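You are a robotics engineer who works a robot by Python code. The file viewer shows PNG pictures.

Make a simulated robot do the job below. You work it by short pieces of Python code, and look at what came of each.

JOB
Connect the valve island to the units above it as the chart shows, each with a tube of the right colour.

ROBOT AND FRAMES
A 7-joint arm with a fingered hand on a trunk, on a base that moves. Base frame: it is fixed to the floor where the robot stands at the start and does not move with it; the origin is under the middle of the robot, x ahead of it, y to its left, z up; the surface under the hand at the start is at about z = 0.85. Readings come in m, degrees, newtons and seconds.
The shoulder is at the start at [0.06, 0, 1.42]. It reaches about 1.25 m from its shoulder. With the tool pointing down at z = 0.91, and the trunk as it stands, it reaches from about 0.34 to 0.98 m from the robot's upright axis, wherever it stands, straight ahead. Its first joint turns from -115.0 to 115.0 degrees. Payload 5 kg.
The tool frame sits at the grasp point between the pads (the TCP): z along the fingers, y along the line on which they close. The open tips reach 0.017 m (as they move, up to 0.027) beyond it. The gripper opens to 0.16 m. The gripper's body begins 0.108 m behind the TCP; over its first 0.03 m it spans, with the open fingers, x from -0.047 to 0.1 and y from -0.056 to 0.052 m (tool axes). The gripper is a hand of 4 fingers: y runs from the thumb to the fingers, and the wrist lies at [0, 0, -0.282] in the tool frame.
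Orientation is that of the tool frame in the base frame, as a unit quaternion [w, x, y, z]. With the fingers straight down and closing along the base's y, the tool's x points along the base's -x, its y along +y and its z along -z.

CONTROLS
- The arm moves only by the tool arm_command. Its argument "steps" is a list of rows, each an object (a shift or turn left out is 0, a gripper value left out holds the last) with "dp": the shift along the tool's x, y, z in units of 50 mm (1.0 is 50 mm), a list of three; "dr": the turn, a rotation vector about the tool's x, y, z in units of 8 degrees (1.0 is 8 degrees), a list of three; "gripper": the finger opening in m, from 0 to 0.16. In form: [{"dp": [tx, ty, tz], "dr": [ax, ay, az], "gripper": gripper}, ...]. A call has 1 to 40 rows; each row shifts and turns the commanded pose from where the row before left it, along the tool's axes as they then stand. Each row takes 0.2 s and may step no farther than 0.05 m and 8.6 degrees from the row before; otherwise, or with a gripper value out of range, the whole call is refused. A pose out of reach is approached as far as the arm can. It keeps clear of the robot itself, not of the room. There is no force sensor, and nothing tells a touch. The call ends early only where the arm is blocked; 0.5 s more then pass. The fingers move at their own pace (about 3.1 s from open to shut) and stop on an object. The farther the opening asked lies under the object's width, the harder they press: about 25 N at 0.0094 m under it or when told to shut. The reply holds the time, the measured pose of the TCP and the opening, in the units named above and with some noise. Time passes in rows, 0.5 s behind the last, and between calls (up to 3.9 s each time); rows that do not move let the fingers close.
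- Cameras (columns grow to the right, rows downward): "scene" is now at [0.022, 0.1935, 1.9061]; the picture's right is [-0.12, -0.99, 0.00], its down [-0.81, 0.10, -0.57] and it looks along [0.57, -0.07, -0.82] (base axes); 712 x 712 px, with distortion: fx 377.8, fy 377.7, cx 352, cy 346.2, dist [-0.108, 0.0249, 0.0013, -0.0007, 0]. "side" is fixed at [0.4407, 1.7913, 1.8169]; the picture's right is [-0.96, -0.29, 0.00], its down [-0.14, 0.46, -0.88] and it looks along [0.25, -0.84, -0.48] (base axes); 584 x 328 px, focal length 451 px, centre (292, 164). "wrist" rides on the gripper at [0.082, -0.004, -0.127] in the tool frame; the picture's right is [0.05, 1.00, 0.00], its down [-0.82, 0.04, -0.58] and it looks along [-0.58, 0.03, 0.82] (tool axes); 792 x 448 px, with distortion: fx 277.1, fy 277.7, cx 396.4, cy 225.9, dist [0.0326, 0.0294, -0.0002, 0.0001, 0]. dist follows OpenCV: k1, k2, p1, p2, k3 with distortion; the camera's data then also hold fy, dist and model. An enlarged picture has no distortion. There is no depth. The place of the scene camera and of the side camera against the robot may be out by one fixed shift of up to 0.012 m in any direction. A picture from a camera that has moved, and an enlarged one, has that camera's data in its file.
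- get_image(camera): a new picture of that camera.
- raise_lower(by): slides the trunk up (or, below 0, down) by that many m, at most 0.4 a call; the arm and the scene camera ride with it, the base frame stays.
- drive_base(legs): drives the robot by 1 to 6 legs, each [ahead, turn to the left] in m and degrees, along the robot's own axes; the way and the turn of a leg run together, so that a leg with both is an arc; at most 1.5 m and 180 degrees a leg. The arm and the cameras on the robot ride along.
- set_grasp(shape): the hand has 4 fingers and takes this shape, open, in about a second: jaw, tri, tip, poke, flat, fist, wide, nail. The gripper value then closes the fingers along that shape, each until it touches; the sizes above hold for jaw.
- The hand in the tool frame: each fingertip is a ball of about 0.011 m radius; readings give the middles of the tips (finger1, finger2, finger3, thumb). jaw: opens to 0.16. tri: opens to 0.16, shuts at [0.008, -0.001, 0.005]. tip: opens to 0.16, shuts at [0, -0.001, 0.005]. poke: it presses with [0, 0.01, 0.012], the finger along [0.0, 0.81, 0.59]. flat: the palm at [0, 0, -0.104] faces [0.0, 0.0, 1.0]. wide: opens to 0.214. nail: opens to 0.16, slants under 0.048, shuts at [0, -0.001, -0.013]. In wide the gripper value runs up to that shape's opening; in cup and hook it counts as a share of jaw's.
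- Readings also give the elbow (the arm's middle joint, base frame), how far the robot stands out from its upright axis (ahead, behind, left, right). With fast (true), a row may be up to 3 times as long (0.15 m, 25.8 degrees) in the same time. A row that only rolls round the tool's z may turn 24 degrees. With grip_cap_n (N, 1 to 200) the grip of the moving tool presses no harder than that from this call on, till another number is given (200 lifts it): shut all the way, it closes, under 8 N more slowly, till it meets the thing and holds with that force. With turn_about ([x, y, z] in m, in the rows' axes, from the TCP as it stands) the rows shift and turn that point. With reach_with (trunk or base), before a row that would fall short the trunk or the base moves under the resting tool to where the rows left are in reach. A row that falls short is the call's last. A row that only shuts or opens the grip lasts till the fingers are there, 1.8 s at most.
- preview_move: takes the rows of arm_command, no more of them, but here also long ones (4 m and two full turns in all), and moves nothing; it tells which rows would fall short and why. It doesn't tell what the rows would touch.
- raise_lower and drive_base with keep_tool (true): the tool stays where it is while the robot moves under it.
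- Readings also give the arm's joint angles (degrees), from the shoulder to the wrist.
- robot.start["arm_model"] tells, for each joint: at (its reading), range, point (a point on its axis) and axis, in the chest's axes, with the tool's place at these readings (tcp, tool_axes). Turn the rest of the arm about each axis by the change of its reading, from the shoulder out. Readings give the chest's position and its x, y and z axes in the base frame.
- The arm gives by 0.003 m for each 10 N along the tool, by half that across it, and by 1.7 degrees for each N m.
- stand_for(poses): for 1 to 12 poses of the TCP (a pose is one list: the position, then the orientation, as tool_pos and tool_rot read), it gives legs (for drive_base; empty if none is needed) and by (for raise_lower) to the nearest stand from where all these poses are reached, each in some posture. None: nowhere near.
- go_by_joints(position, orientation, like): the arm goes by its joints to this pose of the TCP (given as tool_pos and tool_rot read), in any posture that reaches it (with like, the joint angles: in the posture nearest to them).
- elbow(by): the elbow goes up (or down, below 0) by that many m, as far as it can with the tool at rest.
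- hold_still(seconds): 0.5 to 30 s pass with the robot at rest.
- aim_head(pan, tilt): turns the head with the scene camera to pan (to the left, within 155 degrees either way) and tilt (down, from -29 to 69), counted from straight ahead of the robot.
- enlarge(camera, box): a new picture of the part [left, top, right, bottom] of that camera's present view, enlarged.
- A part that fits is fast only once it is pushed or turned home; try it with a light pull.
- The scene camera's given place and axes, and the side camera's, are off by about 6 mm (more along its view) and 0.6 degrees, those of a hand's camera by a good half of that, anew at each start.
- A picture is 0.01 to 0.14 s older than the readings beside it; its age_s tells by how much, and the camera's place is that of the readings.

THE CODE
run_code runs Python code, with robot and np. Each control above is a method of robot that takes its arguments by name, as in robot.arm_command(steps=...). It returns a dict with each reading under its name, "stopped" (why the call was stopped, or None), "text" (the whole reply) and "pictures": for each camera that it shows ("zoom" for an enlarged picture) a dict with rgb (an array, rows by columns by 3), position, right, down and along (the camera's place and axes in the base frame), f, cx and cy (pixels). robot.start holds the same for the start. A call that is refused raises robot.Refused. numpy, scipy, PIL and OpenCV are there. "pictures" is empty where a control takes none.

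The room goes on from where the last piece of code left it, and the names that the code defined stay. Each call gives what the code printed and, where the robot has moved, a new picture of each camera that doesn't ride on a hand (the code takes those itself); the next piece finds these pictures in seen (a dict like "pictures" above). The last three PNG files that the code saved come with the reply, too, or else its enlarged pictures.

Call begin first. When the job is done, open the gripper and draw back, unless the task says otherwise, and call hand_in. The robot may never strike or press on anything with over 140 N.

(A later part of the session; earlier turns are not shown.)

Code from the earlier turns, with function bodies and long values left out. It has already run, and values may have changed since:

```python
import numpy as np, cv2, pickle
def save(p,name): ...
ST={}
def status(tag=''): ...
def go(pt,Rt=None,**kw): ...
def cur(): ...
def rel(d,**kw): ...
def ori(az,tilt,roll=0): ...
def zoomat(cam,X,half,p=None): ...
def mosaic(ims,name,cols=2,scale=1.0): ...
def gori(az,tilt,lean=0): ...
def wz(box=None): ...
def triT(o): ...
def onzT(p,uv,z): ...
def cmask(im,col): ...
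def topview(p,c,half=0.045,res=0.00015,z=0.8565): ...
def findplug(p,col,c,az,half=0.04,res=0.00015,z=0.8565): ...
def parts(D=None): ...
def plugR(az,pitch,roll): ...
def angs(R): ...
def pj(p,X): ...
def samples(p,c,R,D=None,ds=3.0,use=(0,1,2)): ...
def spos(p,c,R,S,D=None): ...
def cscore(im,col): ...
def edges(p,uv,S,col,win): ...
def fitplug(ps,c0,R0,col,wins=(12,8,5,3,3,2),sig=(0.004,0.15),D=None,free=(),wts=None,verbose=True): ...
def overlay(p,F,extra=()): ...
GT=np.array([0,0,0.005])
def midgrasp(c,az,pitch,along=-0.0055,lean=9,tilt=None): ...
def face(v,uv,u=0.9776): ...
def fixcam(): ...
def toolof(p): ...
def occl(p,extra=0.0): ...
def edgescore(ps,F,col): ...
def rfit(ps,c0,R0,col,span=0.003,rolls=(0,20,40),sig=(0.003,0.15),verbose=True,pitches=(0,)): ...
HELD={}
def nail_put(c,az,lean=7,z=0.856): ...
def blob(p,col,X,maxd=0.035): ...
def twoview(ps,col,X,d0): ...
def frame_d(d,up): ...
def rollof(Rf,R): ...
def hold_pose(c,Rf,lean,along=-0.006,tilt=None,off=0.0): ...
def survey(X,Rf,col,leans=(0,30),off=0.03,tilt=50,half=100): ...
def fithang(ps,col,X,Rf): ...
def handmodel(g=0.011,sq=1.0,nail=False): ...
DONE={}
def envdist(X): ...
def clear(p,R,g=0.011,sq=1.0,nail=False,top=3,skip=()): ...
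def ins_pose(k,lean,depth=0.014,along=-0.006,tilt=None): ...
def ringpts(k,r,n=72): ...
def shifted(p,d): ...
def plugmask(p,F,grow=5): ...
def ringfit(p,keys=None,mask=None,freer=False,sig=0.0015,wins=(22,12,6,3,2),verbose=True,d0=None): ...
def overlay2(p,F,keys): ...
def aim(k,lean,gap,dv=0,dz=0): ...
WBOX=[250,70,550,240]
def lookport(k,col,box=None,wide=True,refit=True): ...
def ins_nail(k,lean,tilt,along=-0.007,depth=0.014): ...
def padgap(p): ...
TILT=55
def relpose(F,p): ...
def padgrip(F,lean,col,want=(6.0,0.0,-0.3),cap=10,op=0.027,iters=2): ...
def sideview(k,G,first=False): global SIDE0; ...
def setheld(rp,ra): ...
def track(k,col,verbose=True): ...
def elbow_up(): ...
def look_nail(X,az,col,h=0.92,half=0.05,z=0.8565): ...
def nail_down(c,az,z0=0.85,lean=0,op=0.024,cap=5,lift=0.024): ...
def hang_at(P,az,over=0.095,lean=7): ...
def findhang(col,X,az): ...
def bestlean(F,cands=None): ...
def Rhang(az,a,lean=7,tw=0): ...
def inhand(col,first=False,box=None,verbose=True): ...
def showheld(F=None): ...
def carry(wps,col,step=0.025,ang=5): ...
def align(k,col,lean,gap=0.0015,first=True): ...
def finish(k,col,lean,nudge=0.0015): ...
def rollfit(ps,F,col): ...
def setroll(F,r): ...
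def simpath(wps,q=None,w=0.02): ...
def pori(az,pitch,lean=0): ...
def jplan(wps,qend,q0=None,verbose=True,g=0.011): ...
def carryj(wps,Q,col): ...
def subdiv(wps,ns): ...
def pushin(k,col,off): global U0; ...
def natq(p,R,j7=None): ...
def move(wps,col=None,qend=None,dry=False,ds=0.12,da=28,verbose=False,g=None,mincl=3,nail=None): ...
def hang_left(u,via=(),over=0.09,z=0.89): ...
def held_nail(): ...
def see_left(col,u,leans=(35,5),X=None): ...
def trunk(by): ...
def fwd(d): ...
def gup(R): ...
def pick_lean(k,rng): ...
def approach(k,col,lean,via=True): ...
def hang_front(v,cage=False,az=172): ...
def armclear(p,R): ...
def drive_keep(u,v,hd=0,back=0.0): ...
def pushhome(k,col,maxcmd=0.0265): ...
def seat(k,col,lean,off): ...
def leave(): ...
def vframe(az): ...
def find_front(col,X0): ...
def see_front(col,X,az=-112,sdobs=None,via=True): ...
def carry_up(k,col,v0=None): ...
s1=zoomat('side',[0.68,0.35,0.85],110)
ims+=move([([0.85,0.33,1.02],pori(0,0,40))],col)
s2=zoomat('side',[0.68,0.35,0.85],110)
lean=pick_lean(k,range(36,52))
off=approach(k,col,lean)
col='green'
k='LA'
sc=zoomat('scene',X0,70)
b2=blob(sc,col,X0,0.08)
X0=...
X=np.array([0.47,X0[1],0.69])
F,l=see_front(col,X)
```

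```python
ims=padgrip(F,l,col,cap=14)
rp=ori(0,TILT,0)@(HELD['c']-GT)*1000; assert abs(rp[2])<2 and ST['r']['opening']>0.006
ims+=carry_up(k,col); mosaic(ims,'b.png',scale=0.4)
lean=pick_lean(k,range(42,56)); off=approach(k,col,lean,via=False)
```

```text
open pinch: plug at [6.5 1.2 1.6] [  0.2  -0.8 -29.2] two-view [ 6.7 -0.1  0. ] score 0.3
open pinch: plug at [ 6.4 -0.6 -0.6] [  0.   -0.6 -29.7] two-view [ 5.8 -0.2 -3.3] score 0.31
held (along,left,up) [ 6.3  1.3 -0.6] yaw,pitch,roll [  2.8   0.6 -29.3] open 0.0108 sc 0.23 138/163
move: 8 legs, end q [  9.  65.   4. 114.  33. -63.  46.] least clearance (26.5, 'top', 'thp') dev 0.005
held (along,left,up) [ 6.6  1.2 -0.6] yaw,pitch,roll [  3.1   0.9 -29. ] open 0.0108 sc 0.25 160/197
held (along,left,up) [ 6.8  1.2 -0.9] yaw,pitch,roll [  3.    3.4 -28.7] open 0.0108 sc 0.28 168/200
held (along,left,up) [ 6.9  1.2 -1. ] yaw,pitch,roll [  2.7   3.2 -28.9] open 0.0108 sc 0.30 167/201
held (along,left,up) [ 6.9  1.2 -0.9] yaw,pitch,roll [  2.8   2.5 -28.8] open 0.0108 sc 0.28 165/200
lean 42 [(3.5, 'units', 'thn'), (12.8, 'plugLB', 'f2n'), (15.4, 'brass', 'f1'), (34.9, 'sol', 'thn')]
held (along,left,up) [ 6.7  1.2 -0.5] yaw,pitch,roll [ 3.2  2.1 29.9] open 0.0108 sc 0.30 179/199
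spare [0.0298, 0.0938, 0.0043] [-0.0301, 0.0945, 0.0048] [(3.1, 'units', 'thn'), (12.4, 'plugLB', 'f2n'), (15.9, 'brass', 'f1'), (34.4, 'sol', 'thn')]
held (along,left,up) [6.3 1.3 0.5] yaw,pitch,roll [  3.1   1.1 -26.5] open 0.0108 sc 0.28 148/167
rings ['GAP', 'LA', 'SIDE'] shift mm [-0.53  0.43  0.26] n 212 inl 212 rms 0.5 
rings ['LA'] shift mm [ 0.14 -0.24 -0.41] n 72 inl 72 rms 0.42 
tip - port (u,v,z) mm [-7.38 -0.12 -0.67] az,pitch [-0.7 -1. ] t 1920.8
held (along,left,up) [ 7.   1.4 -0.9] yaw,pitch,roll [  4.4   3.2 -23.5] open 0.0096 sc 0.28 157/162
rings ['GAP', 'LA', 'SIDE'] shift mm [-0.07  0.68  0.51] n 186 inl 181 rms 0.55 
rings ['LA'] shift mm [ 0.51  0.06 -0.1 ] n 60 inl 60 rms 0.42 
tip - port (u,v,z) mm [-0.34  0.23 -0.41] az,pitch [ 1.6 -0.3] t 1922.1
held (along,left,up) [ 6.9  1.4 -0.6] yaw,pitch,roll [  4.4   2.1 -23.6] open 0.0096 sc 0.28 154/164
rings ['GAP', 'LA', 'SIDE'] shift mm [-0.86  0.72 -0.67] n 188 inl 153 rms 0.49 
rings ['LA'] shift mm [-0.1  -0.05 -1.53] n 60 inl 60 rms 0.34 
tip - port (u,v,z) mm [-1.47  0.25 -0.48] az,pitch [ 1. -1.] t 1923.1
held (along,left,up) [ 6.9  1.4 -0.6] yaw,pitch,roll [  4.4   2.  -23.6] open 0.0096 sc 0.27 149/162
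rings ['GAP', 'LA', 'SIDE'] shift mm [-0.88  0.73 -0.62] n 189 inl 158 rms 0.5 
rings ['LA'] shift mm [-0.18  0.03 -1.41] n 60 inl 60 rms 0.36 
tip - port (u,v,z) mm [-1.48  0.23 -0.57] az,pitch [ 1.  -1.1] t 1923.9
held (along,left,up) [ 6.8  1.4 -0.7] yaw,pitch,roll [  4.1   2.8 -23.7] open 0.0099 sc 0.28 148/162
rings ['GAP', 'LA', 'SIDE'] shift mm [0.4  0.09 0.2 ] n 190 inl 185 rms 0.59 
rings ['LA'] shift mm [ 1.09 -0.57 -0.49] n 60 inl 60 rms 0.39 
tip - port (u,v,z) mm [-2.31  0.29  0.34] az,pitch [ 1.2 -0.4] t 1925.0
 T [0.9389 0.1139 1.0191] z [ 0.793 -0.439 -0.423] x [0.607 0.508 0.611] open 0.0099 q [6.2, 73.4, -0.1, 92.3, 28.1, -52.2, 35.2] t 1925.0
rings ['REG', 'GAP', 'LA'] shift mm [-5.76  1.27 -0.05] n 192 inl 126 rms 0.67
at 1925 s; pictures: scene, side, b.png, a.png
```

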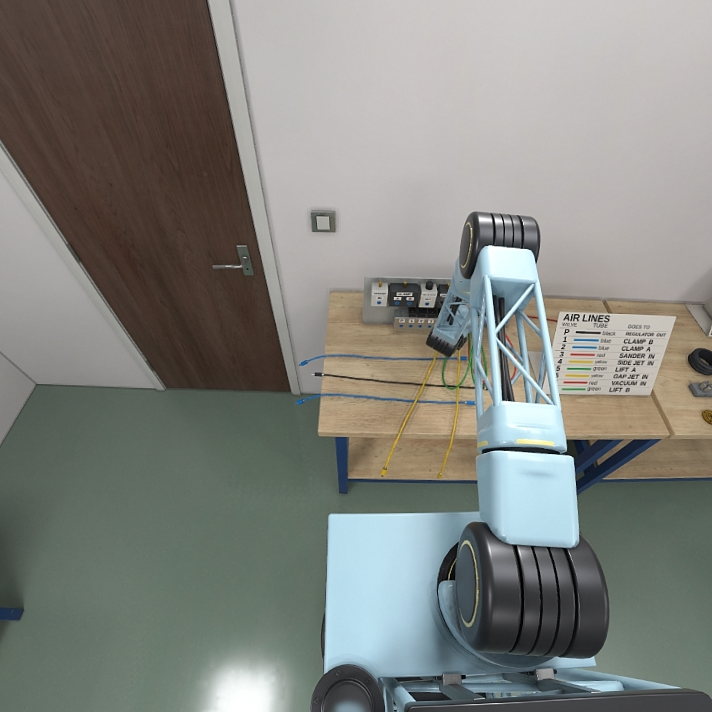

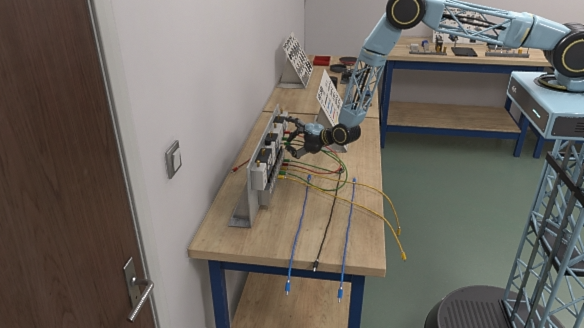

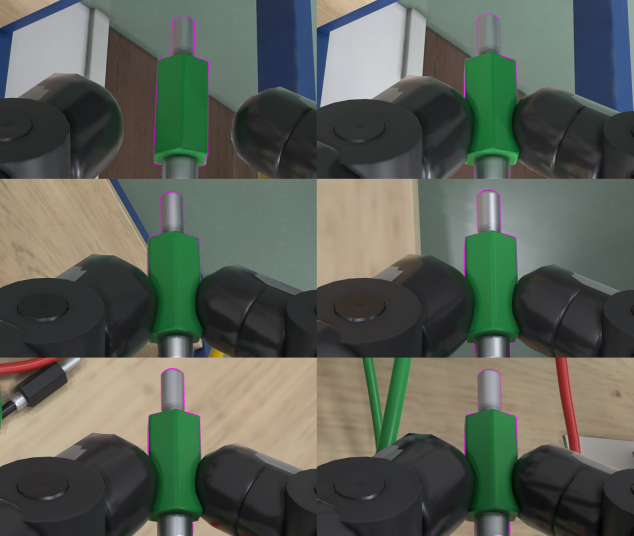

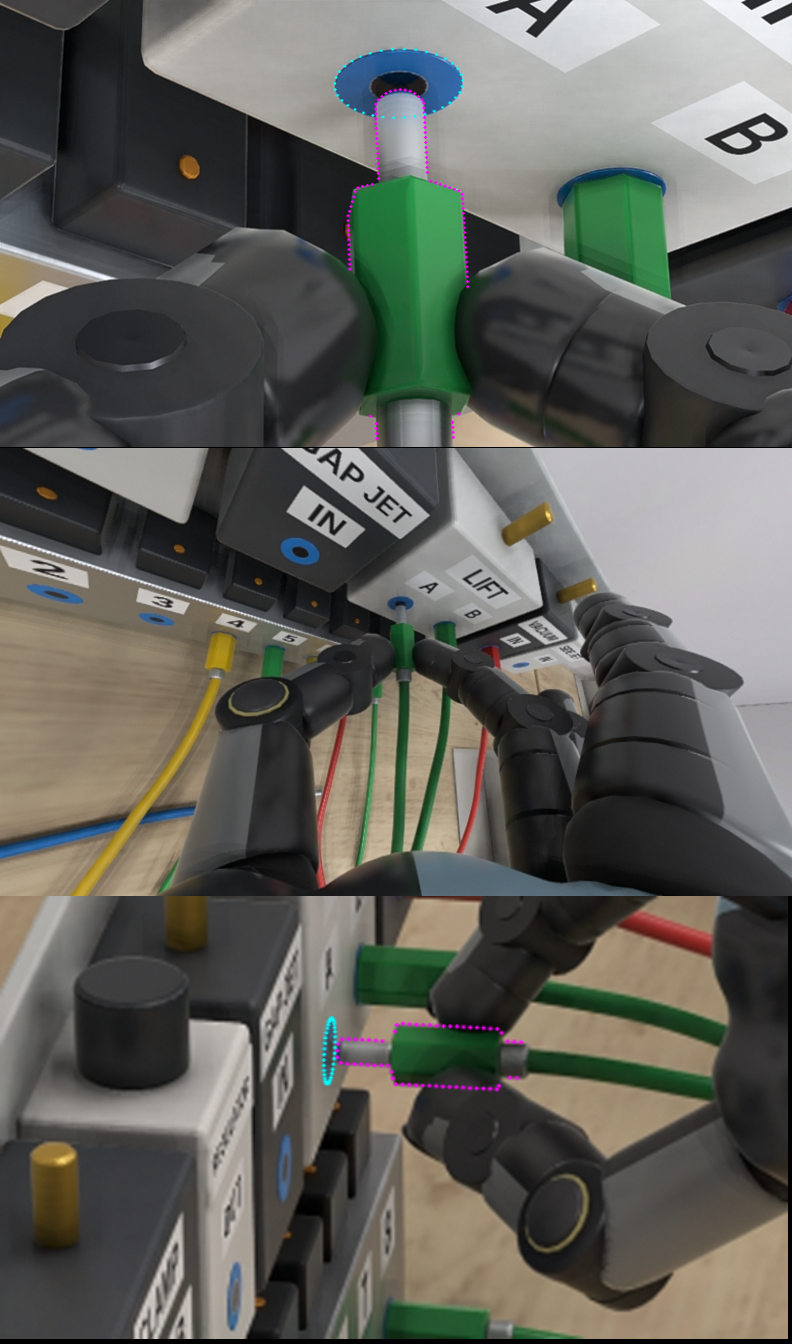

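```python
seat(k,col,lean,off)
```

```text
depth 2.7 tip v,z [0.8 0.9] centre v,z [-1.2  0.9] az,pitch [ 4.4 -0. ] slip [-0.2  0.  -0.3] hand u -34.8 cmd u -32.6 sc 0.30 open 0.0099
depth 5.9 tip v,z [0.1 0.1] centre v,z [-0.9  0.8] az,pitch [ 2.3 -1.6] slip [-0.3  0.1 -0.1] hand u -31.5 cmd u -28.1 sc 0.32 open 0.01
depth 7.7 tip v,z [-0.1  0.5] centre v,z [-0.9  0.9] az,pitch [ 1.8 -0.9] slip [-0.6 -0.1  0.3] hand u -29.5 cmd u -25.1 sc 0.30 open 0.0095
depth 9.0 tip v,z [0.  0.6] centre v,z [-0.7  1. ] az,pitch [ 1.6 -0.7] slip [-0.8 -0.2  0.4] hand u -27.9 cmd u -22.1 sc 0.34 open 0.0096
depth 9.8 tip v,z [-0.2  0.3] centre v,z [-0.9  0.6] az,pitch [ 1.6 -0.5] slip [-1.  -0.1  0.4] hand u -27.0 cmd u -20.1 sc 0.35 open 0.0097
depth 13.4 tip v,z [-0.1  0.3] centre v,z [-0.7  0.4] az,pitch [ 1.5 -0.3] slip [-1.   0.1  0.6] hand u -23.4 cmd u -18.1 sc 0.34 open 0.0097
depth 13.9 tip v,z [-0.3  0.1] centre v,z [-0.8  0.2] az,pitch [ 1.3 -0.2] slip [-1.  -0.1  0.4] hand u -22.8 cmd u -16.1 sc 0.33 open 0.0097
depth 13.9 tip v,z [-0.3  0.1] centre v,z [-0.8  0.1] az,pitch [1.1 0. ] slip [-1.3 -0.1  0.3] hand u -22.5 cmd u -14.1 sc 0.33 open 0.0099
cmd depth 21.5
depth 14.1 tip v,z [-0.2  0. ] centre v,z [-0.8  0.1] az,pitch [ 1.5 -0.1] slip [ 0.  -0.  -0.1] hand u -23.7 cmd u -25.3 sc 0.33 open 0.009
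{'8': 'green', '7': 'red', 'VAC': 'red', '6': 'yellow', '5': 'green', 'LB': 'green', '4': 'yellow', 'LA': 'green'}
at 1938 s; pictures: scene, side, b.png, a.png
```

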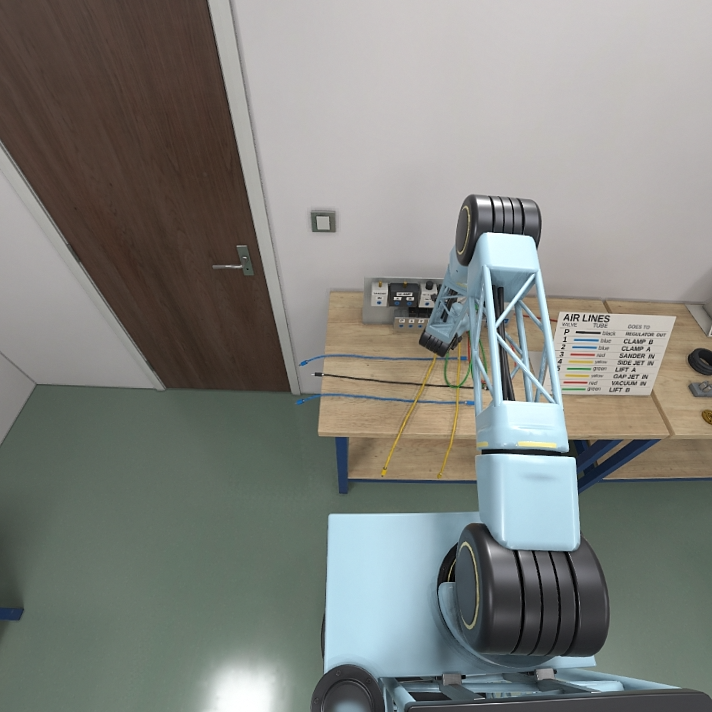

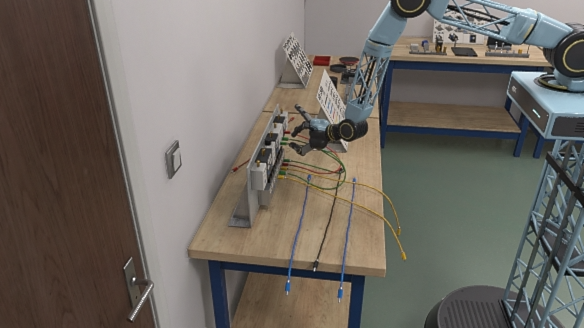

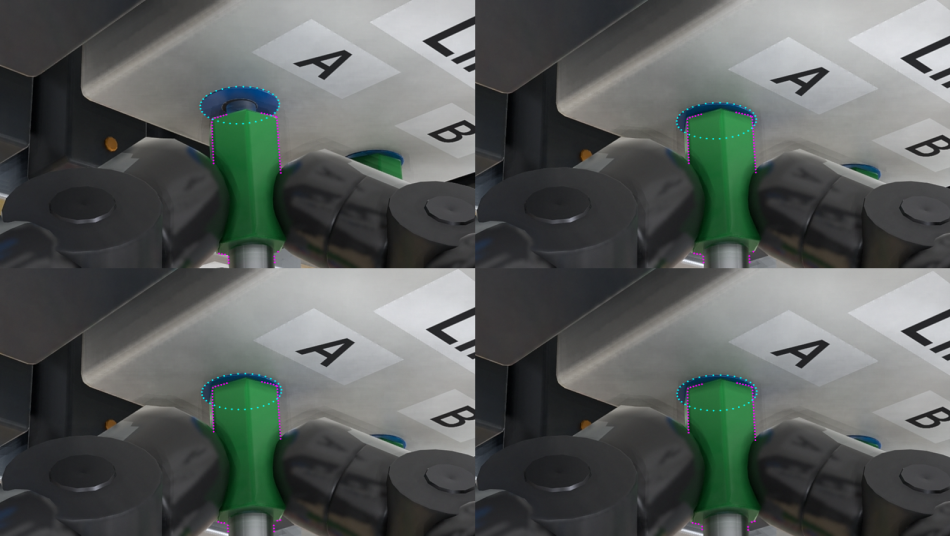

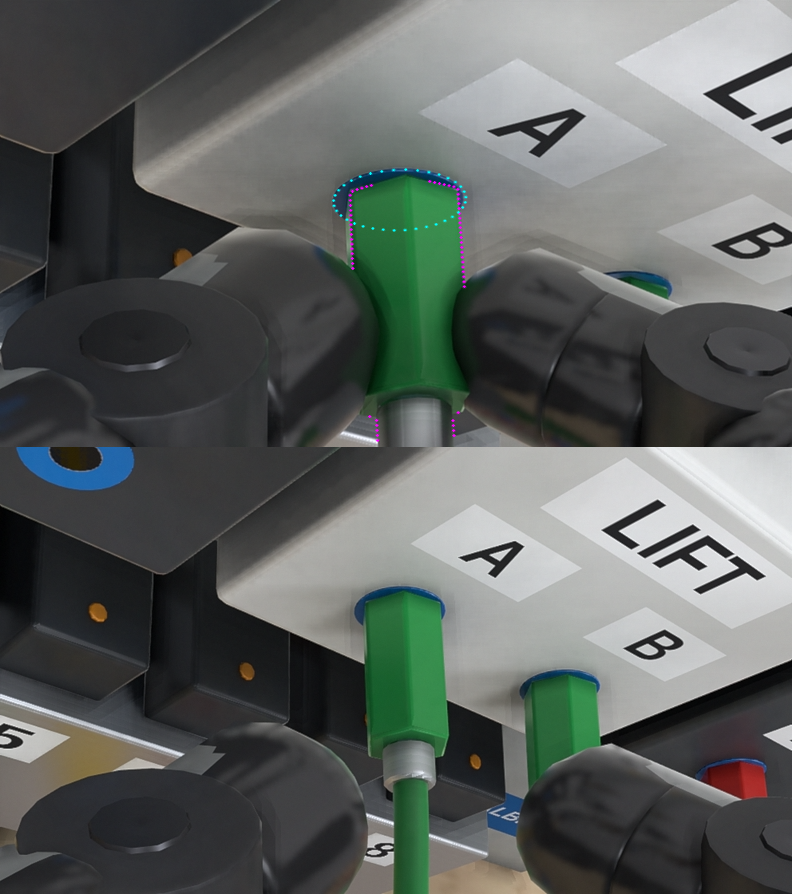

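```python
src=open('lib10.py').read()
a=src.index('def ringfit'); b=src.index('def overlay2'); rf=src[a:b]
rf=rf.replace("keys=[k for k in (keys or PORT) if k not in DONE];","keys=[k for k in (keys or PORT) if USEDONE[0] or k not in DONE];")
rf=rf.replace("            for m in (mask,p.get('occ')):","""            if k in DONE:
                cam=unit((B2T(q['position'])-PORT[k])*[0,1,1]); ok&=((ringpts(k,1.0)-PORT[k])@cam)>0.25
                if DONE[k]=='blue': ok&=((ringpts(k,1.0)-PORT[k])@cam)>0.5
            for m in (mask,p.get('occ')):""")
rf="USEDONE=[True]\n"+rf
open('lib16.py','w').write(rf); exec(rf)
w=occl(wz(WBOX),0.002)
for f in (False,True):
    USEDONE[0]=f; r=ringfit(w)
r2=ringfit(w,keys=list(DONE))
save(overlay2(shifted(w,r[0]),None,r[2]),'a.png')
```

```text
rings ['GAP'] shift mm [ 1.88  0.36 -2.53] n 72 inl 72 rms 0.25 
rings ['4', '5', 'GAP', 'LA', 'LB', 'VAC'] shift mm [-0.86  1.94  0.45] n 207 inl 175 rms 0.55 
rings ['VAC', '5', 'LB', '4', 'LA'] shift mm [-1.03  2.13  0.55] n 135 inl 126 rms 0.51
at 1938 s; pictures: a.png
```

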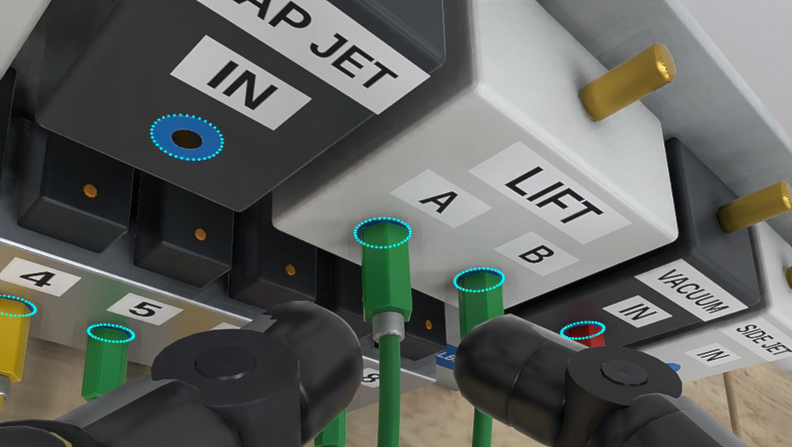

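```python
leave(); col='yellow'; k='SIDE'
X0=np.array([0.48,0.39,0.70]); sc=zoomat('scene',X0,50); b2=blob(sc,col,X0,0.08); s,b=find_front(col,X0); print(b,b2)
X,e=triT([(s,b[0]),(sc,b2[0])]); print(X,e); X=X+[0,-0.01,-0.004]
F,l=see_front(col,X,sdobs=(s,b)); status()
```

```text
move: 2 legs, end q [  1.  46.  -4. 119.  19. -17.  66.] least clearance (80.2, 'units', 'thn') dev 0.006
(array([295.3126, 118.0261]), array([0.3248, 0.9458])) (array([336.7911, 348.3121]), array([-0.2857,  0.9583]))
[0.4772 0.3957 0.7304] [0.0076, 0.0076]
move: 15 legs, end q [  33.   75.    3.  129.  -68.  -40. -129.] least clearance (71.0, 'top', 'thn') dev 0.050
first guess [0.4798 0.3856 0.7259] [0.0026, 0.0026]
twoview c [0.4744 0.3803 0.7276] [0.0006, 0.0006] d [-0.3257  0.2003 -0.924 ]
hang c [0.4761 0.3834 0.7271] az,pitch [155.3 -66.3] roll -17.0 n 357 328 [(-10, 0.25), (-10, 0.25), (-17, 0.32), (-17, 0.32)]
roll by inner edges -13.0 (outline -17) peak/median 21.4
lean -17.0 [(23.5, 'top', 'palm'), (60.4, 'apron', 'thp')]
 T [0.4594 0.3593 0.7365] z [ 0.374  0.525 -0.765] x [-0.449 -0.619 -0.644] open 0.0744 q [28.8, 96.6, 7.1, 114.8, -46.7, -47.8, -135.4] t 1971.0
at 1971 s; pictures: scene, side, a.png
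```

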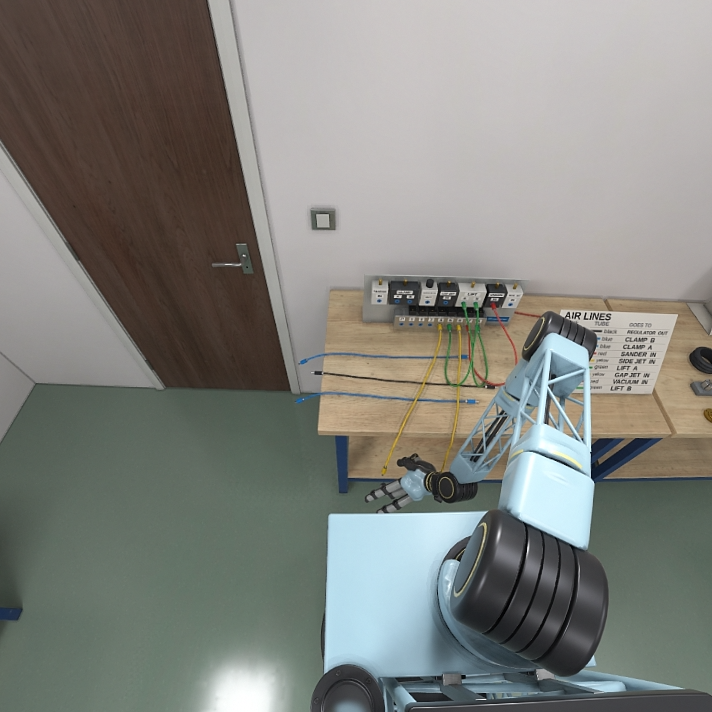

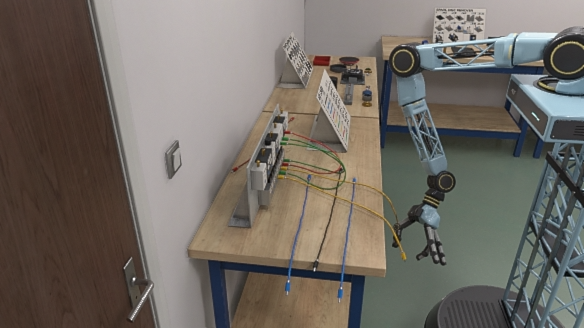

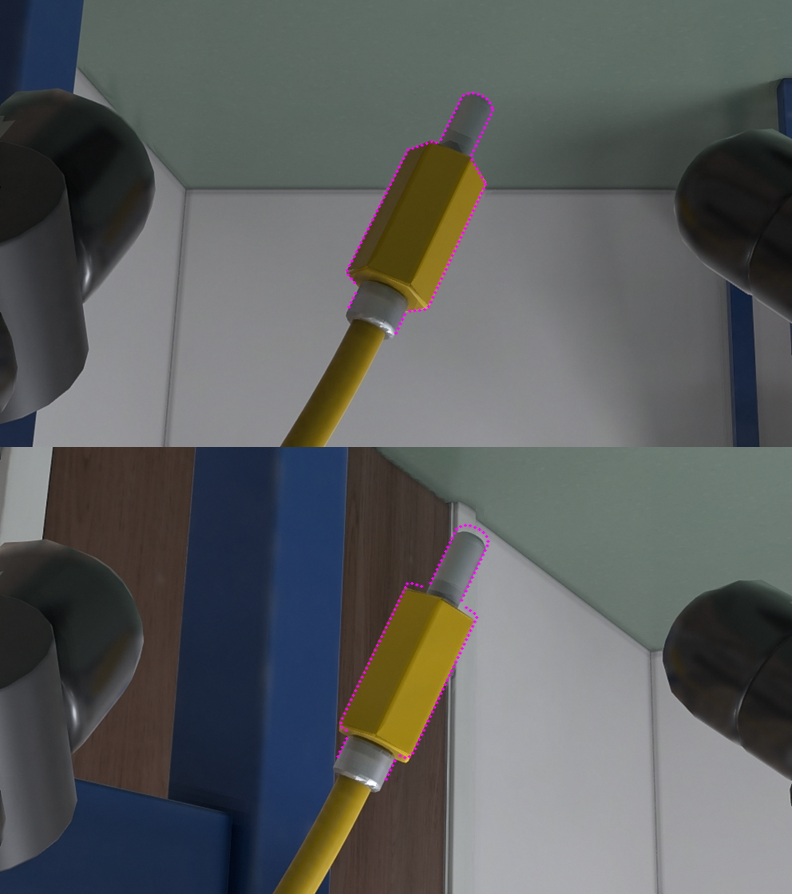

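```python
for l_ in (-17,43):
    p,R=hold_pose(F['c'],F['Rf'],l_); print(l_,R[:,0].round(2),R[:,2].round(2),natq(p,R,j7=120).round(0),clear(p,R,0.027,0,top=2))
p,R=hold_pose(F['c'],F['Rf'],-17); print(natq(p,R,j7=160).round(0)); print(natq(*ins_pose('SIDE',0)).round(0))
```

```text
-17 [-0.71 -0.55 -0.44] [ 0.05  0.59 -0.81] [ 48. 100.  28. 107.  14.  -3. 167.] [(23.5, 'top', 'palm'), (60.4, 'apron', 'thp')]
43 [ 0.04 -0.65 -0.76] [-0.47  0.66 -0.59] [ 20.  98.   9.  81.  28.  50. 121.] [(-41.7, 'top', 'neck'), (-3.3, 'apron', 'palm')]
[ 48. 100.  28. 107.  14.  -3. 167.]
[ 29.  73.  -1.  80. -46. -33. 115.]
at 1971 s; pictures: none, as the robot has not moved
```

```python
p,R=hold_pose(F['c'],F['Rf'],-17,off=0.09); go(cur()[0]+(p-F['c'])*0.7,None,step=0.03); rel([0,0,0.2],step=0.03)
P1=[0.52,0.25,1.05]
move([(P1,gori(180,0,0)),(P1,gori(90,0,0)),(P1,gori(0,0,0))],g=0.075,da=46)
move([(P1,gori(-70,0,0)),(p+[0,0,0.17],R),(p,R)],g=0.075,da=35,qend=natq(p,R,j7=130),verbose=True); status()
```

```text
move: 7 legs, end q [  6.  46.  -0. 132.   7.   2.  78.] least clearance (99,) dev 0.011
[0.52 0.25 1.05] [  5.  46.  -2. 132.  23.   3.  97.] err 0.0000 dev 0.000 0 deg (99,)
[0.52 0.25 1.05] [  5.  46.  -2. 132.  33.   3. 123.] err 0.0000 dev 0.000 0 deg (99,)
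[0.488 0.27  1.005] [ 22.  53.  11. 131.  31.   4. 137.] err 0.0000 dev 0.006 0 deg (99,)
[0.455 0.289 0.96 ] [ 41.  65.  22. 130.  27.   1. 150.] err 0.0000 dev 0.008 1 deg (99,)
[0.423 0.309 0.916] [ 58.  80.  28. 129.  21.  -2. 161.] err 0.0000 dev 0.008 1 deg (99,)
[0.423 0.309 0.831] [ 58.  89.  25. 120.  14.  -2. 163.] err 0.0000 dev 0.003 0 deg (79.3, 'top', 'thp')
[0.423 0.309 0.746] [ 57.  98.  24. 111.   8.  -1. 165.] err 0.0000 dev 0.002 0 deg (78.0, 'top', 'palm')
move: 7 legs, end q [ 57.  98.  24. 111.   8.  -1. 165.] least clearance (56.3, 'top', 'thp') dev 0.008
 T [0.4221 0.3094 0.7462] z [ 0.054  0.587 -0.808] x [-0.712 -0.544 -0.443] open 0.0744 q [57.6, 97.9, 23.7, 110.9, 20.0, -1.1, 153.2] t 1998.2
at 1998 s; pictures: scene, side
```

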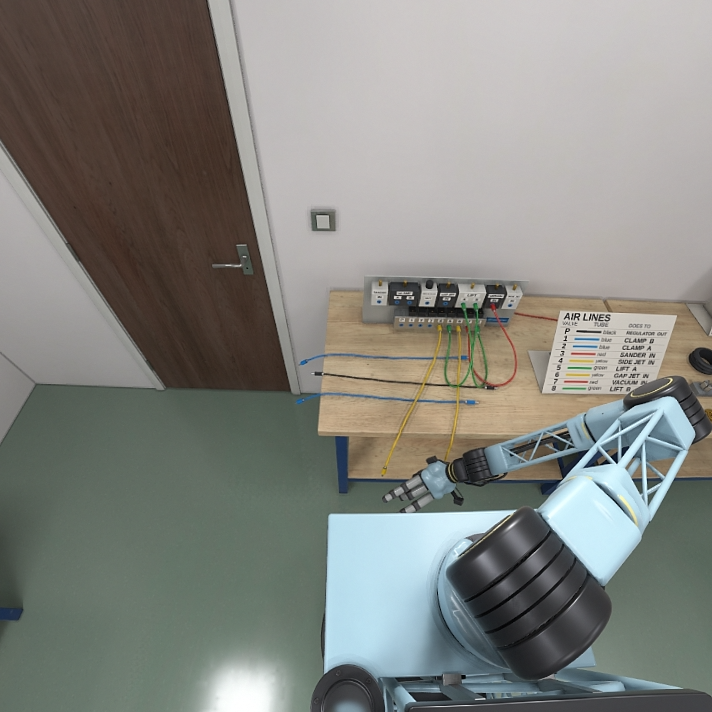

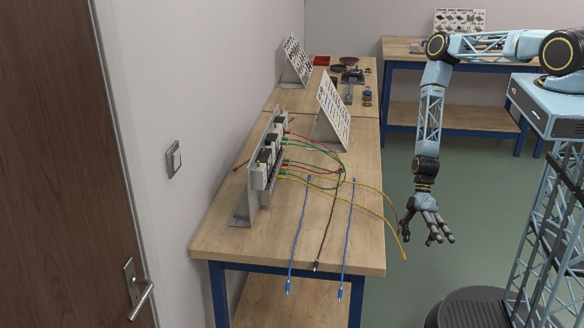

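```python
p,R=hold_pose(F['c'],F['Rf'],-17,off=0.04); go(p,R,step=0.02)
ims=padgrip(F,-17,col,cap=18); mosaic(ims,'b.png',scale=0.6); status()
lean=0
pa,Ra=aim(k,lean,0.012)
wps=[([0.47,0.34,0.86],pori(-140,-52)),([0.52,0.19,1.0],pori(-100,-20)),([0.64,0.05,1.08],pori(-55,-5,10)),([0.79,-0.005,1.09],pori(-15,0,15)),([0.90,-0.025,1.07],pori(-3,0,8)),(pa+[0,0.005,0.015],Ra)]
move(wps,dry=True,verbose=True)
```

```text
open pinch: plug at [ 7.3  0.5 -2.5] [ -0.3  -0.4 -29.5] two-view [ 7.2  0.8 -2. ] score 0.33
open pinch: plug at [ 5.5  0.3 -1.7] [ -0.2  -0.9 -29.6] two-view [ 4.5 -0.6  0.3] score 0.34
open pinch: plug at [ 6.  -0.7  0.2] [ -0.2  -0.7 -29.8] two-view [ 6.3 -1.   3.6] score 0.34
held (along,left,up) [ 5.2 -0.1  0.9] yaw,pitch,roll [  3.2  -0.4 -28.7] open 0.01 sc 0.25 161/196
 T [0.4808 0.3832 0.7354] z [ 0.054  0.586 -0.809] x [-0.712 -0.545 -0.442] open 0.01 q [48.3, 100.5, 28.4, 106.5, 25.5, -3.2, 155.5] t 2006.2
[0.475 0.361 0.798] [ 37.  88.  28. 118.  40. -22. 159.] err 0.0000 dev 0.005 1 deg (19.6, 'top', 'palm')
[0.47 0.34 0.86] [ 23.  77.  27. 124.  61. -33. 159.] err 0.0000 dev 0.004 0 deg (28.0, 'top', 'thp')
[0.495 0.265 0.93 ] [ 10.  65.  16. 123.  92. -33. 120.] err 0.0001 dev 0.011 2 deg (57.0, 'top', 'thm')
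[0.52 0.19 1.  ] [  2.  59.   8. 123. 100. -41.  95.] err 0.0001 dev 0.005 1 deg (78.5, 'top', 'thn')
[0.58 0.12 1.04] [  1.  57.   2. 124.  82. -45.  86.] err 0.0000 dev 0.003 0 deg (99,)
[0.64 0.05 1.08] [  4.  55.  -3. 126.  56. -49.  80.] err 0.0000 dev 0.004 0 deg (99,)
[0.715 0.023 1.085] [ 10.  56.  -5. 123.  30. -50.  79.] err 0.0000 dev 0.004 0 deg (99,)
[ 0.79  -0.005  1.09 ] [ 15.  58.  -8. 115.   3. -49.  80.] err 0.0000 dev 0.005 1 deg (84.7, 'chart', 'f1')
[ 0.9   -0.025  1.07 ] [ 23.  64.  -4.  97. -24. -38.  94.] err 0.0000 dev 0.010 1 deg (26.7, 'chart', 'f3')
[ 0.929 -0.055  1.031] [ 30.  70.   0.  86. -37. -35. 106.] err 0.0000 dev 0.003 0 deg (16.2, 'chart', 'f3p')
move: 15 legs, end q [ 30.  70.   0.  86. -37. -35. 106.] least clearance (16.2, 'chart', 'f3p') dev 0.011
at 2006 s; pictures: scene, side, b.png
```

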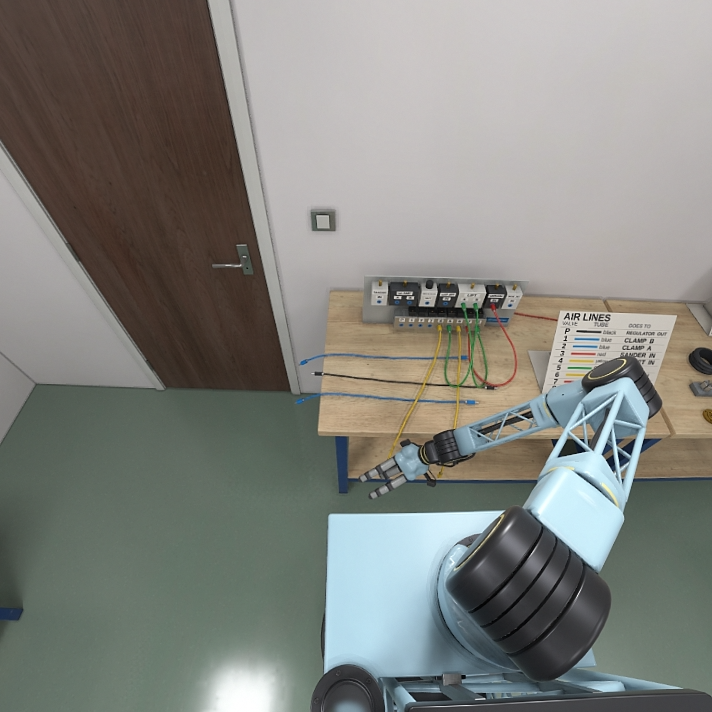

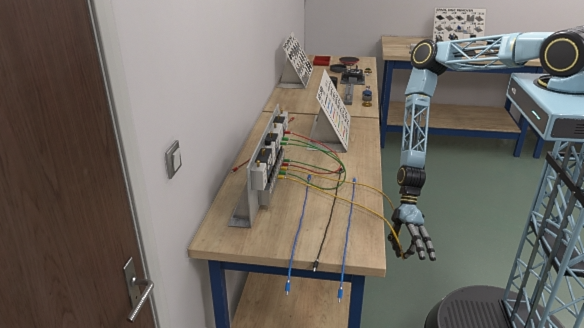

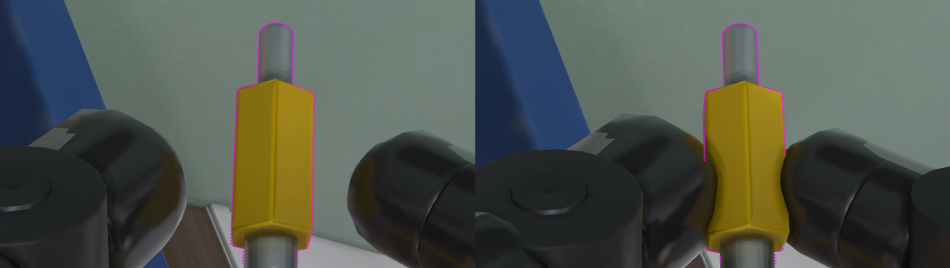

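```python
ims=move(wps[:4],col); mosaic(ims,'b.png',scale=0.5); save(wz(),'a.png'); status()
for l in (0,5,10,15): print(l,clear(*aim(k,l,-0.014),top=3),clear(*aim(k,l,0.012),top=2))
```

```text
move: 11 legs, end q [ 22.  58.  -1. 115.   4. -49.  72.] least clearance (19.8, 'top', 'palm') dev 0.008
held (along,left,up) [5.  0.  1.5] yaw,pitch,roll [  3.2  -0.5 -27.7] open 0.0097 sc 0.31 173/198
held (along,left,up) [ 5.3 -0.1  1.1] yaw,pitch,roll [ 3.8  0.4 28.9] open 0.0097 sc 0.25 167/193
held (along,left,up) [ 5.4 -0.1  1.2] yaw,pitch,roll [ 3.6  1.5 28.7] open 0.0097 sc 0.28 164/198
held (along,left,up) [5.5 0.  0.7] yaw,pitch,roll [ 3.4  2.9 29.2] open 0.0099 sc 0.27 171/199
 T [ 0.7898 -0.0056  1.0894] z [ 0.752 -0.355 -0.555] x [0.61  0.057 0.79 ] open 0.0099 q [22.4, 57.7, -0.3, 115.4, 4.5, -49.4, 71.5] t 2021.8
0 [(2.4, 'units', 'thn'), (10.0, 'plugVAC', 'thm'), (26.5, 'chart', 'f3p')] [(10.4, 'chart', 'f3p'), (27.0, 'plugVAC', 'thm')]
5 [(2.4, 'units', 'thn'), (7.1, 'plugVAC', 'thm'), (27.5, 'chart', 'f3p')] [(10.7, 'chart', 'f3p'), (25.8, 'plugVAC', 'thm')]
10 [(2.4, 'units', 'thn'), (4.8, 'plugVAC', 'thm'), (28.9, 'chart', 'f3p')] [(11.5, 'chart', 'f3p'), (25.0, 'plugVAC', 'thm')]
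15 [(2.4, 'units', 'thn'), (3.1, 'plugVAC', 'thm'), (30.6, 'chart', 'f3p')] [(12.8, 'chart', 'f3p'), (24.4, 'plugVAC', 'thm')]
at 2022 s; pictures: scene, side, b.png, a.png
```

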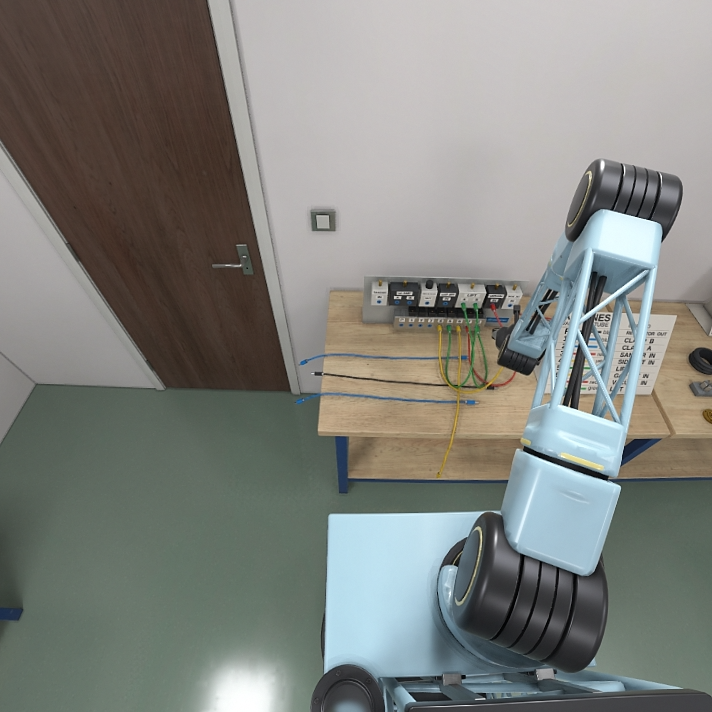

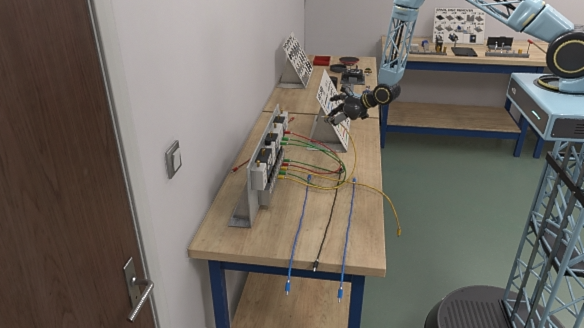

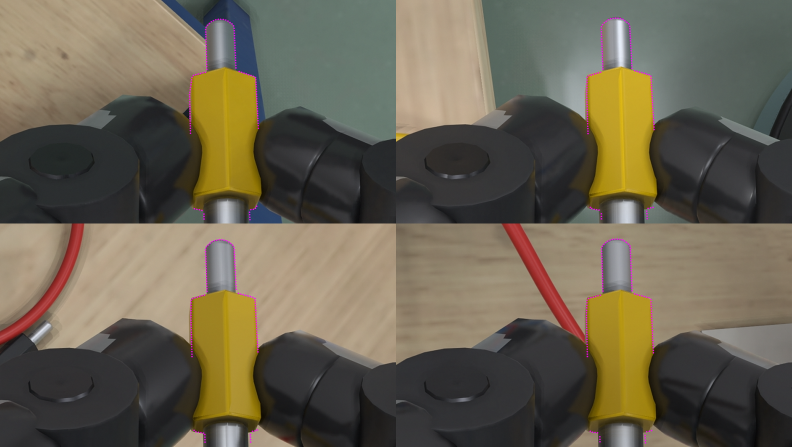

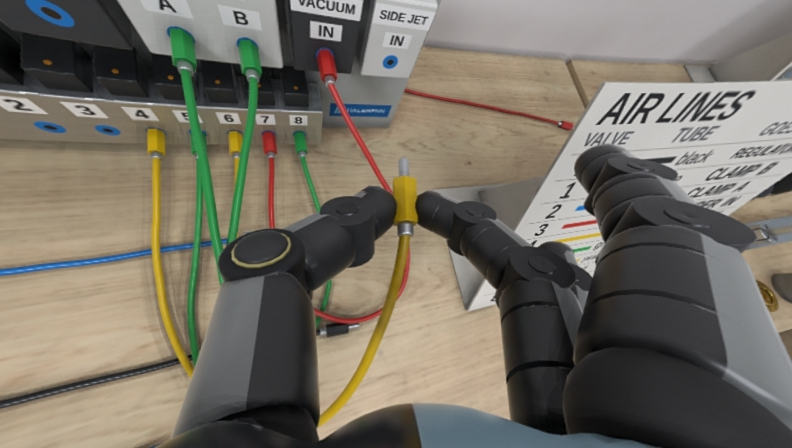

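```python
lean=0; pa,Ra=aim(k,lean,0.010)
move([([0.90,-0.02,1.07],pori(-3,0,6)),(pa+[0,0.008,0.018],Ra)],col)
q,G,off=align(k,col,lean); status()
ims=[overlay2(q,G,[k]),wz()]; sd=sideview(k,G); ims.append(cv2.resize(overlay2(sd,G,[k]),None,fx=1.35,fy=1.35)); mosaic(ims,'a.png',cols=1)
```

```text
move: 3 legs, end q [ 30.  69.   2.  86. -38. -29. 107.] least clearance (19.7, 'chart', 'f3p') dev 0.010
held (along,left,up) [4.9 0.2 2.4] yaw,pitch,roll [ 2.8  0.8 28.8] open 0.01 sc 0.22 143/163
held (along,left,up) [5.1 0.3 1.8] yaw,pitch,roll [  2.5   2.9 -29.1] open 0.01 sc 0.25 147/186
held (along,left,up) [5.1 0.2 1.9] yaw,pitch,roll [ 3.1  3.1 28.6] open 0.01 sc 0.25 119/138
rings ['7', 'VAC', 'SIDE'] shift mm [-0.77 -0.14  0.72] n 131 inl 130 rms 0.56 
rings ['SIDE'] shift mm [ 0.24 -0.17 -0.54] n 72 inl 72 rms 0.44 
tip - port (u,v,z) mm [-7.95 -1.31  0.6 ] az,pitch [0.4 0.1] t 2029.9
held (along,left,up) [5.  0.3 2.1] yaw,pitch,roll [ 2.8  4.2 29.2] open 0.01 sc 0.27 148/161
rings ['7', 'VAC', 'SIDE'] shift mm [-1.66  0.28 -0.21] n 120 inl 107 rms 0.54 
rings ['SIDE'] shift mm [-0.4   0.25 -1.88] n 60 inl 60 rms 0.42 
tip - port (u,v,z) mm [-2.9   0.01  0.84] az,pitch [-0.1  1.2] t 2031.1
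held (along,left,up) [5.  0.3 2.1] yaw,pitch,roll [ 2.8  4.8 29.2] open 0.01 sc 0.27 146/165
rings ['7', 'VAC', 'SIDE'] shift mm [-2.08  0.34  1.08] n 120 inl 111 rms 0.49 
rings ['SIDE'] shift mm [-0.96  0.32 -0.41] n 60 inl 60 rms 0.4 
tip - port (u,v,z) mm [-1.07 -0.22 -0.36] az,pitch [-0.1  1.9] t 2032.3
 T [ 0.9423 -0.0599  1.0145] z [ 0.787 -0.041 -0.616] x [ 0.615 -0.029  0.788] open 0.01 q [30.9, 72.1, 2.7, 81.6, -40.8, -28.3, 108.6] t 2032.3
rings ['LA', 'LB', 'VAC', 'SIDE'] shift mm [-6.69  3.44  1.  ] n 111 inl 85 rms 0.51
at 2032 s; pictures: scene, side, a.png
```

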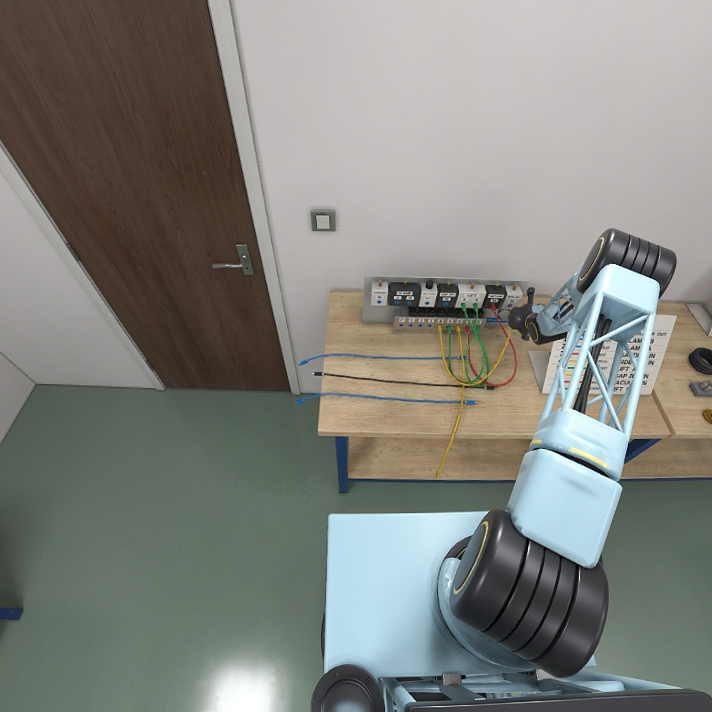

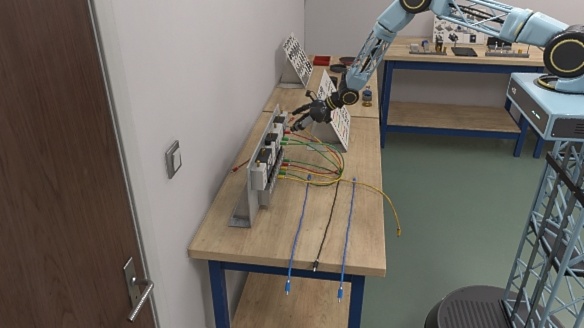

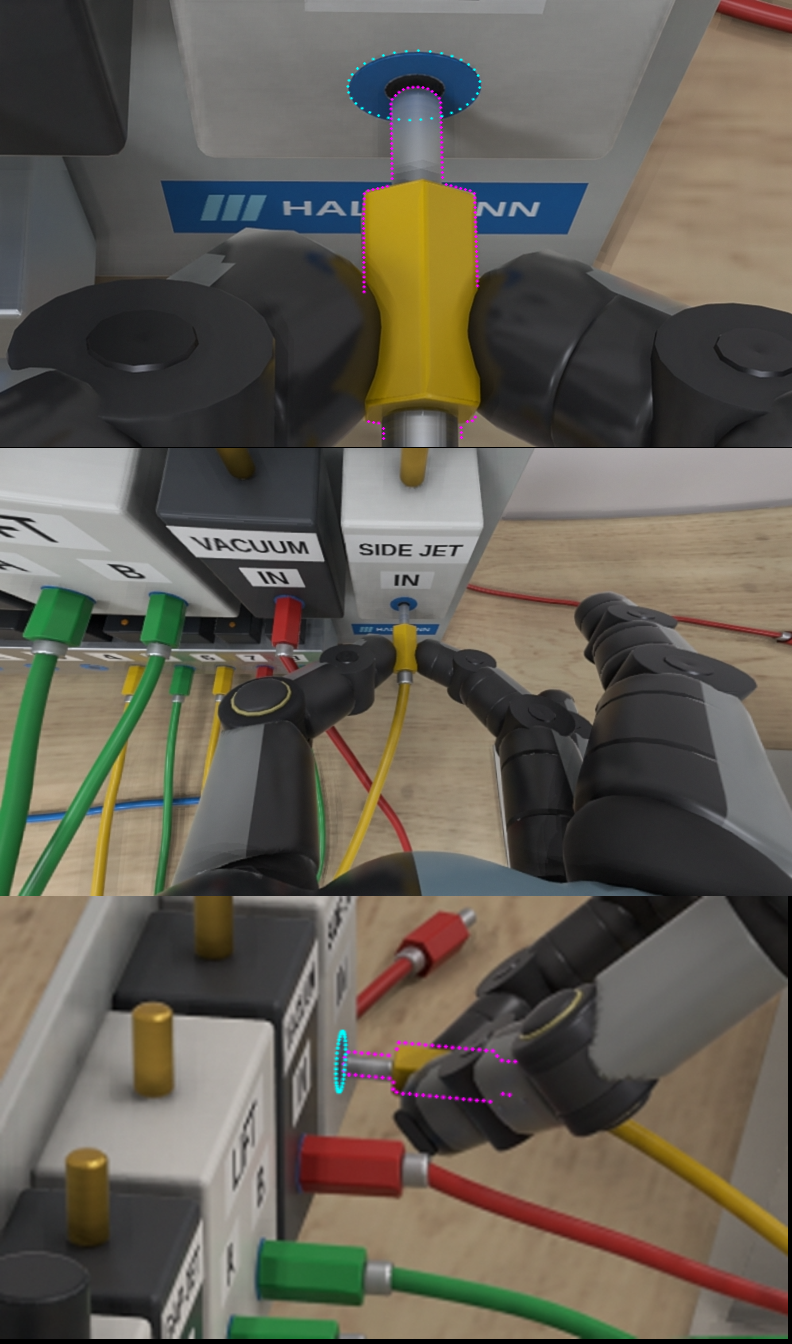

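```python
s_=open('lib14.py').read(); s_=s_[s_.index('def finish'):]
s_=s_.replace("rel(up*0.03+[-0.035,0,0],step=0.012,soft=True)","rel(up*0.03+([-0.035,0,0] if k!='SIDE' else [-0.01,0.03,0.01]),step=0.012,soft=True)")
open('lib16.py','a').write('\n'+s_); exec(s_)
seat(k,col,lean,off); status()
```

```text
depth 2.8 tip v,z [-0.1 -0.2] centre v,z [ 0.  -1.2] az,pitch [-0.1  2.1] slip [-0.1 -0.  -0.2] hand u -33.0 cmd u -30.6 sc 0.29 open 0.01
depth 5.6 tip v,z [-0.3  0.1] centre v,z [ 0.2 -1.1] az,pitch [-1.   2.6] slip [-0.3  0.1  0. ] hand u -30.0 cmd u -26.1 sc 0.33 open 0.0104
depth 6.7 tip v,z [-0.2  0.4] centre v,z [ 0.4 -0.9] az,pitch [-1.1  2.8] slip [-0.5  0.2 -0.1] hand u -28.7 cmd u -23.1 sc 0.36 open 0.0096
depth 7.3 tip v,z [-0.3  0.8] centre v,z [ 0.2 -0.8] az,pitch [-0.9  3.3] slip [-0.7  0.3 -0.2] hand u -27.9 cmd u -20.1 sc 0.38 open 0.0097
depth 7.7 tip v,z [-0.2  0.5] centre v,z [ 0.3 -1.1] az,pitch [-0.9  3.5] slip [-0.9  0.3 -0. ] hand u -27.2 cmd u -18.1 sc 0.38 open 0.0097
depth 9.0 tip v,z [-0.4  0.7] centre v,z [ 0.2 -0.6] az,pitch [-1.2  2.8] slip [-1.4  0.2  0.4] hand u -25.5 cmd u -16.1 sc 0.39 open 0.0103
depth 9.2 tip v,z [-0.5  0.6] centre v,z [-0.  -0.6] az,pitch [-0.8  2.7] slip [-1.6  0.2  0.4] hand u -25.1 cmd u -14.1 sc 0.39 open 0.0108
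depth 9.2 tip v,z [-0.5  0.5] centre v,z [-0.2 -0.5] az,pitch [-0.6  2. ] slip [-2.   0.   0.7] hand u -24.7 cmd u -12.1 sc 0.38 open 0.0109
depth 2.6 tip v,z [-8.7 22.1] centre v,z [-8.4 21.2] az,pitch [-0.5  2. ] slip [-1.8 -0.1  0.3] hand u -31.5 cmd u -10.1 sc 0.29 open 0.0117
SLIP or OFF
cmd depth 23.5
{'8': 'green', '7': 'red', 'VAC': 'red', '6': 'yellow', '5': 'green', 'LB': 'green', '4': 'yellow', 'LA': 'green'}
 T [ 0.9587 -0.0606  1.0144] z [ 0.786 -0.043 -0.617] x [ 0.617 -0.028  0.787] open 0.0117 q [30.7, 72.9, 3.6, 78.6, -42.6, -25.8, 110.6] t 2038.6
at 2039 s; pictures: scene, side, b.png
```

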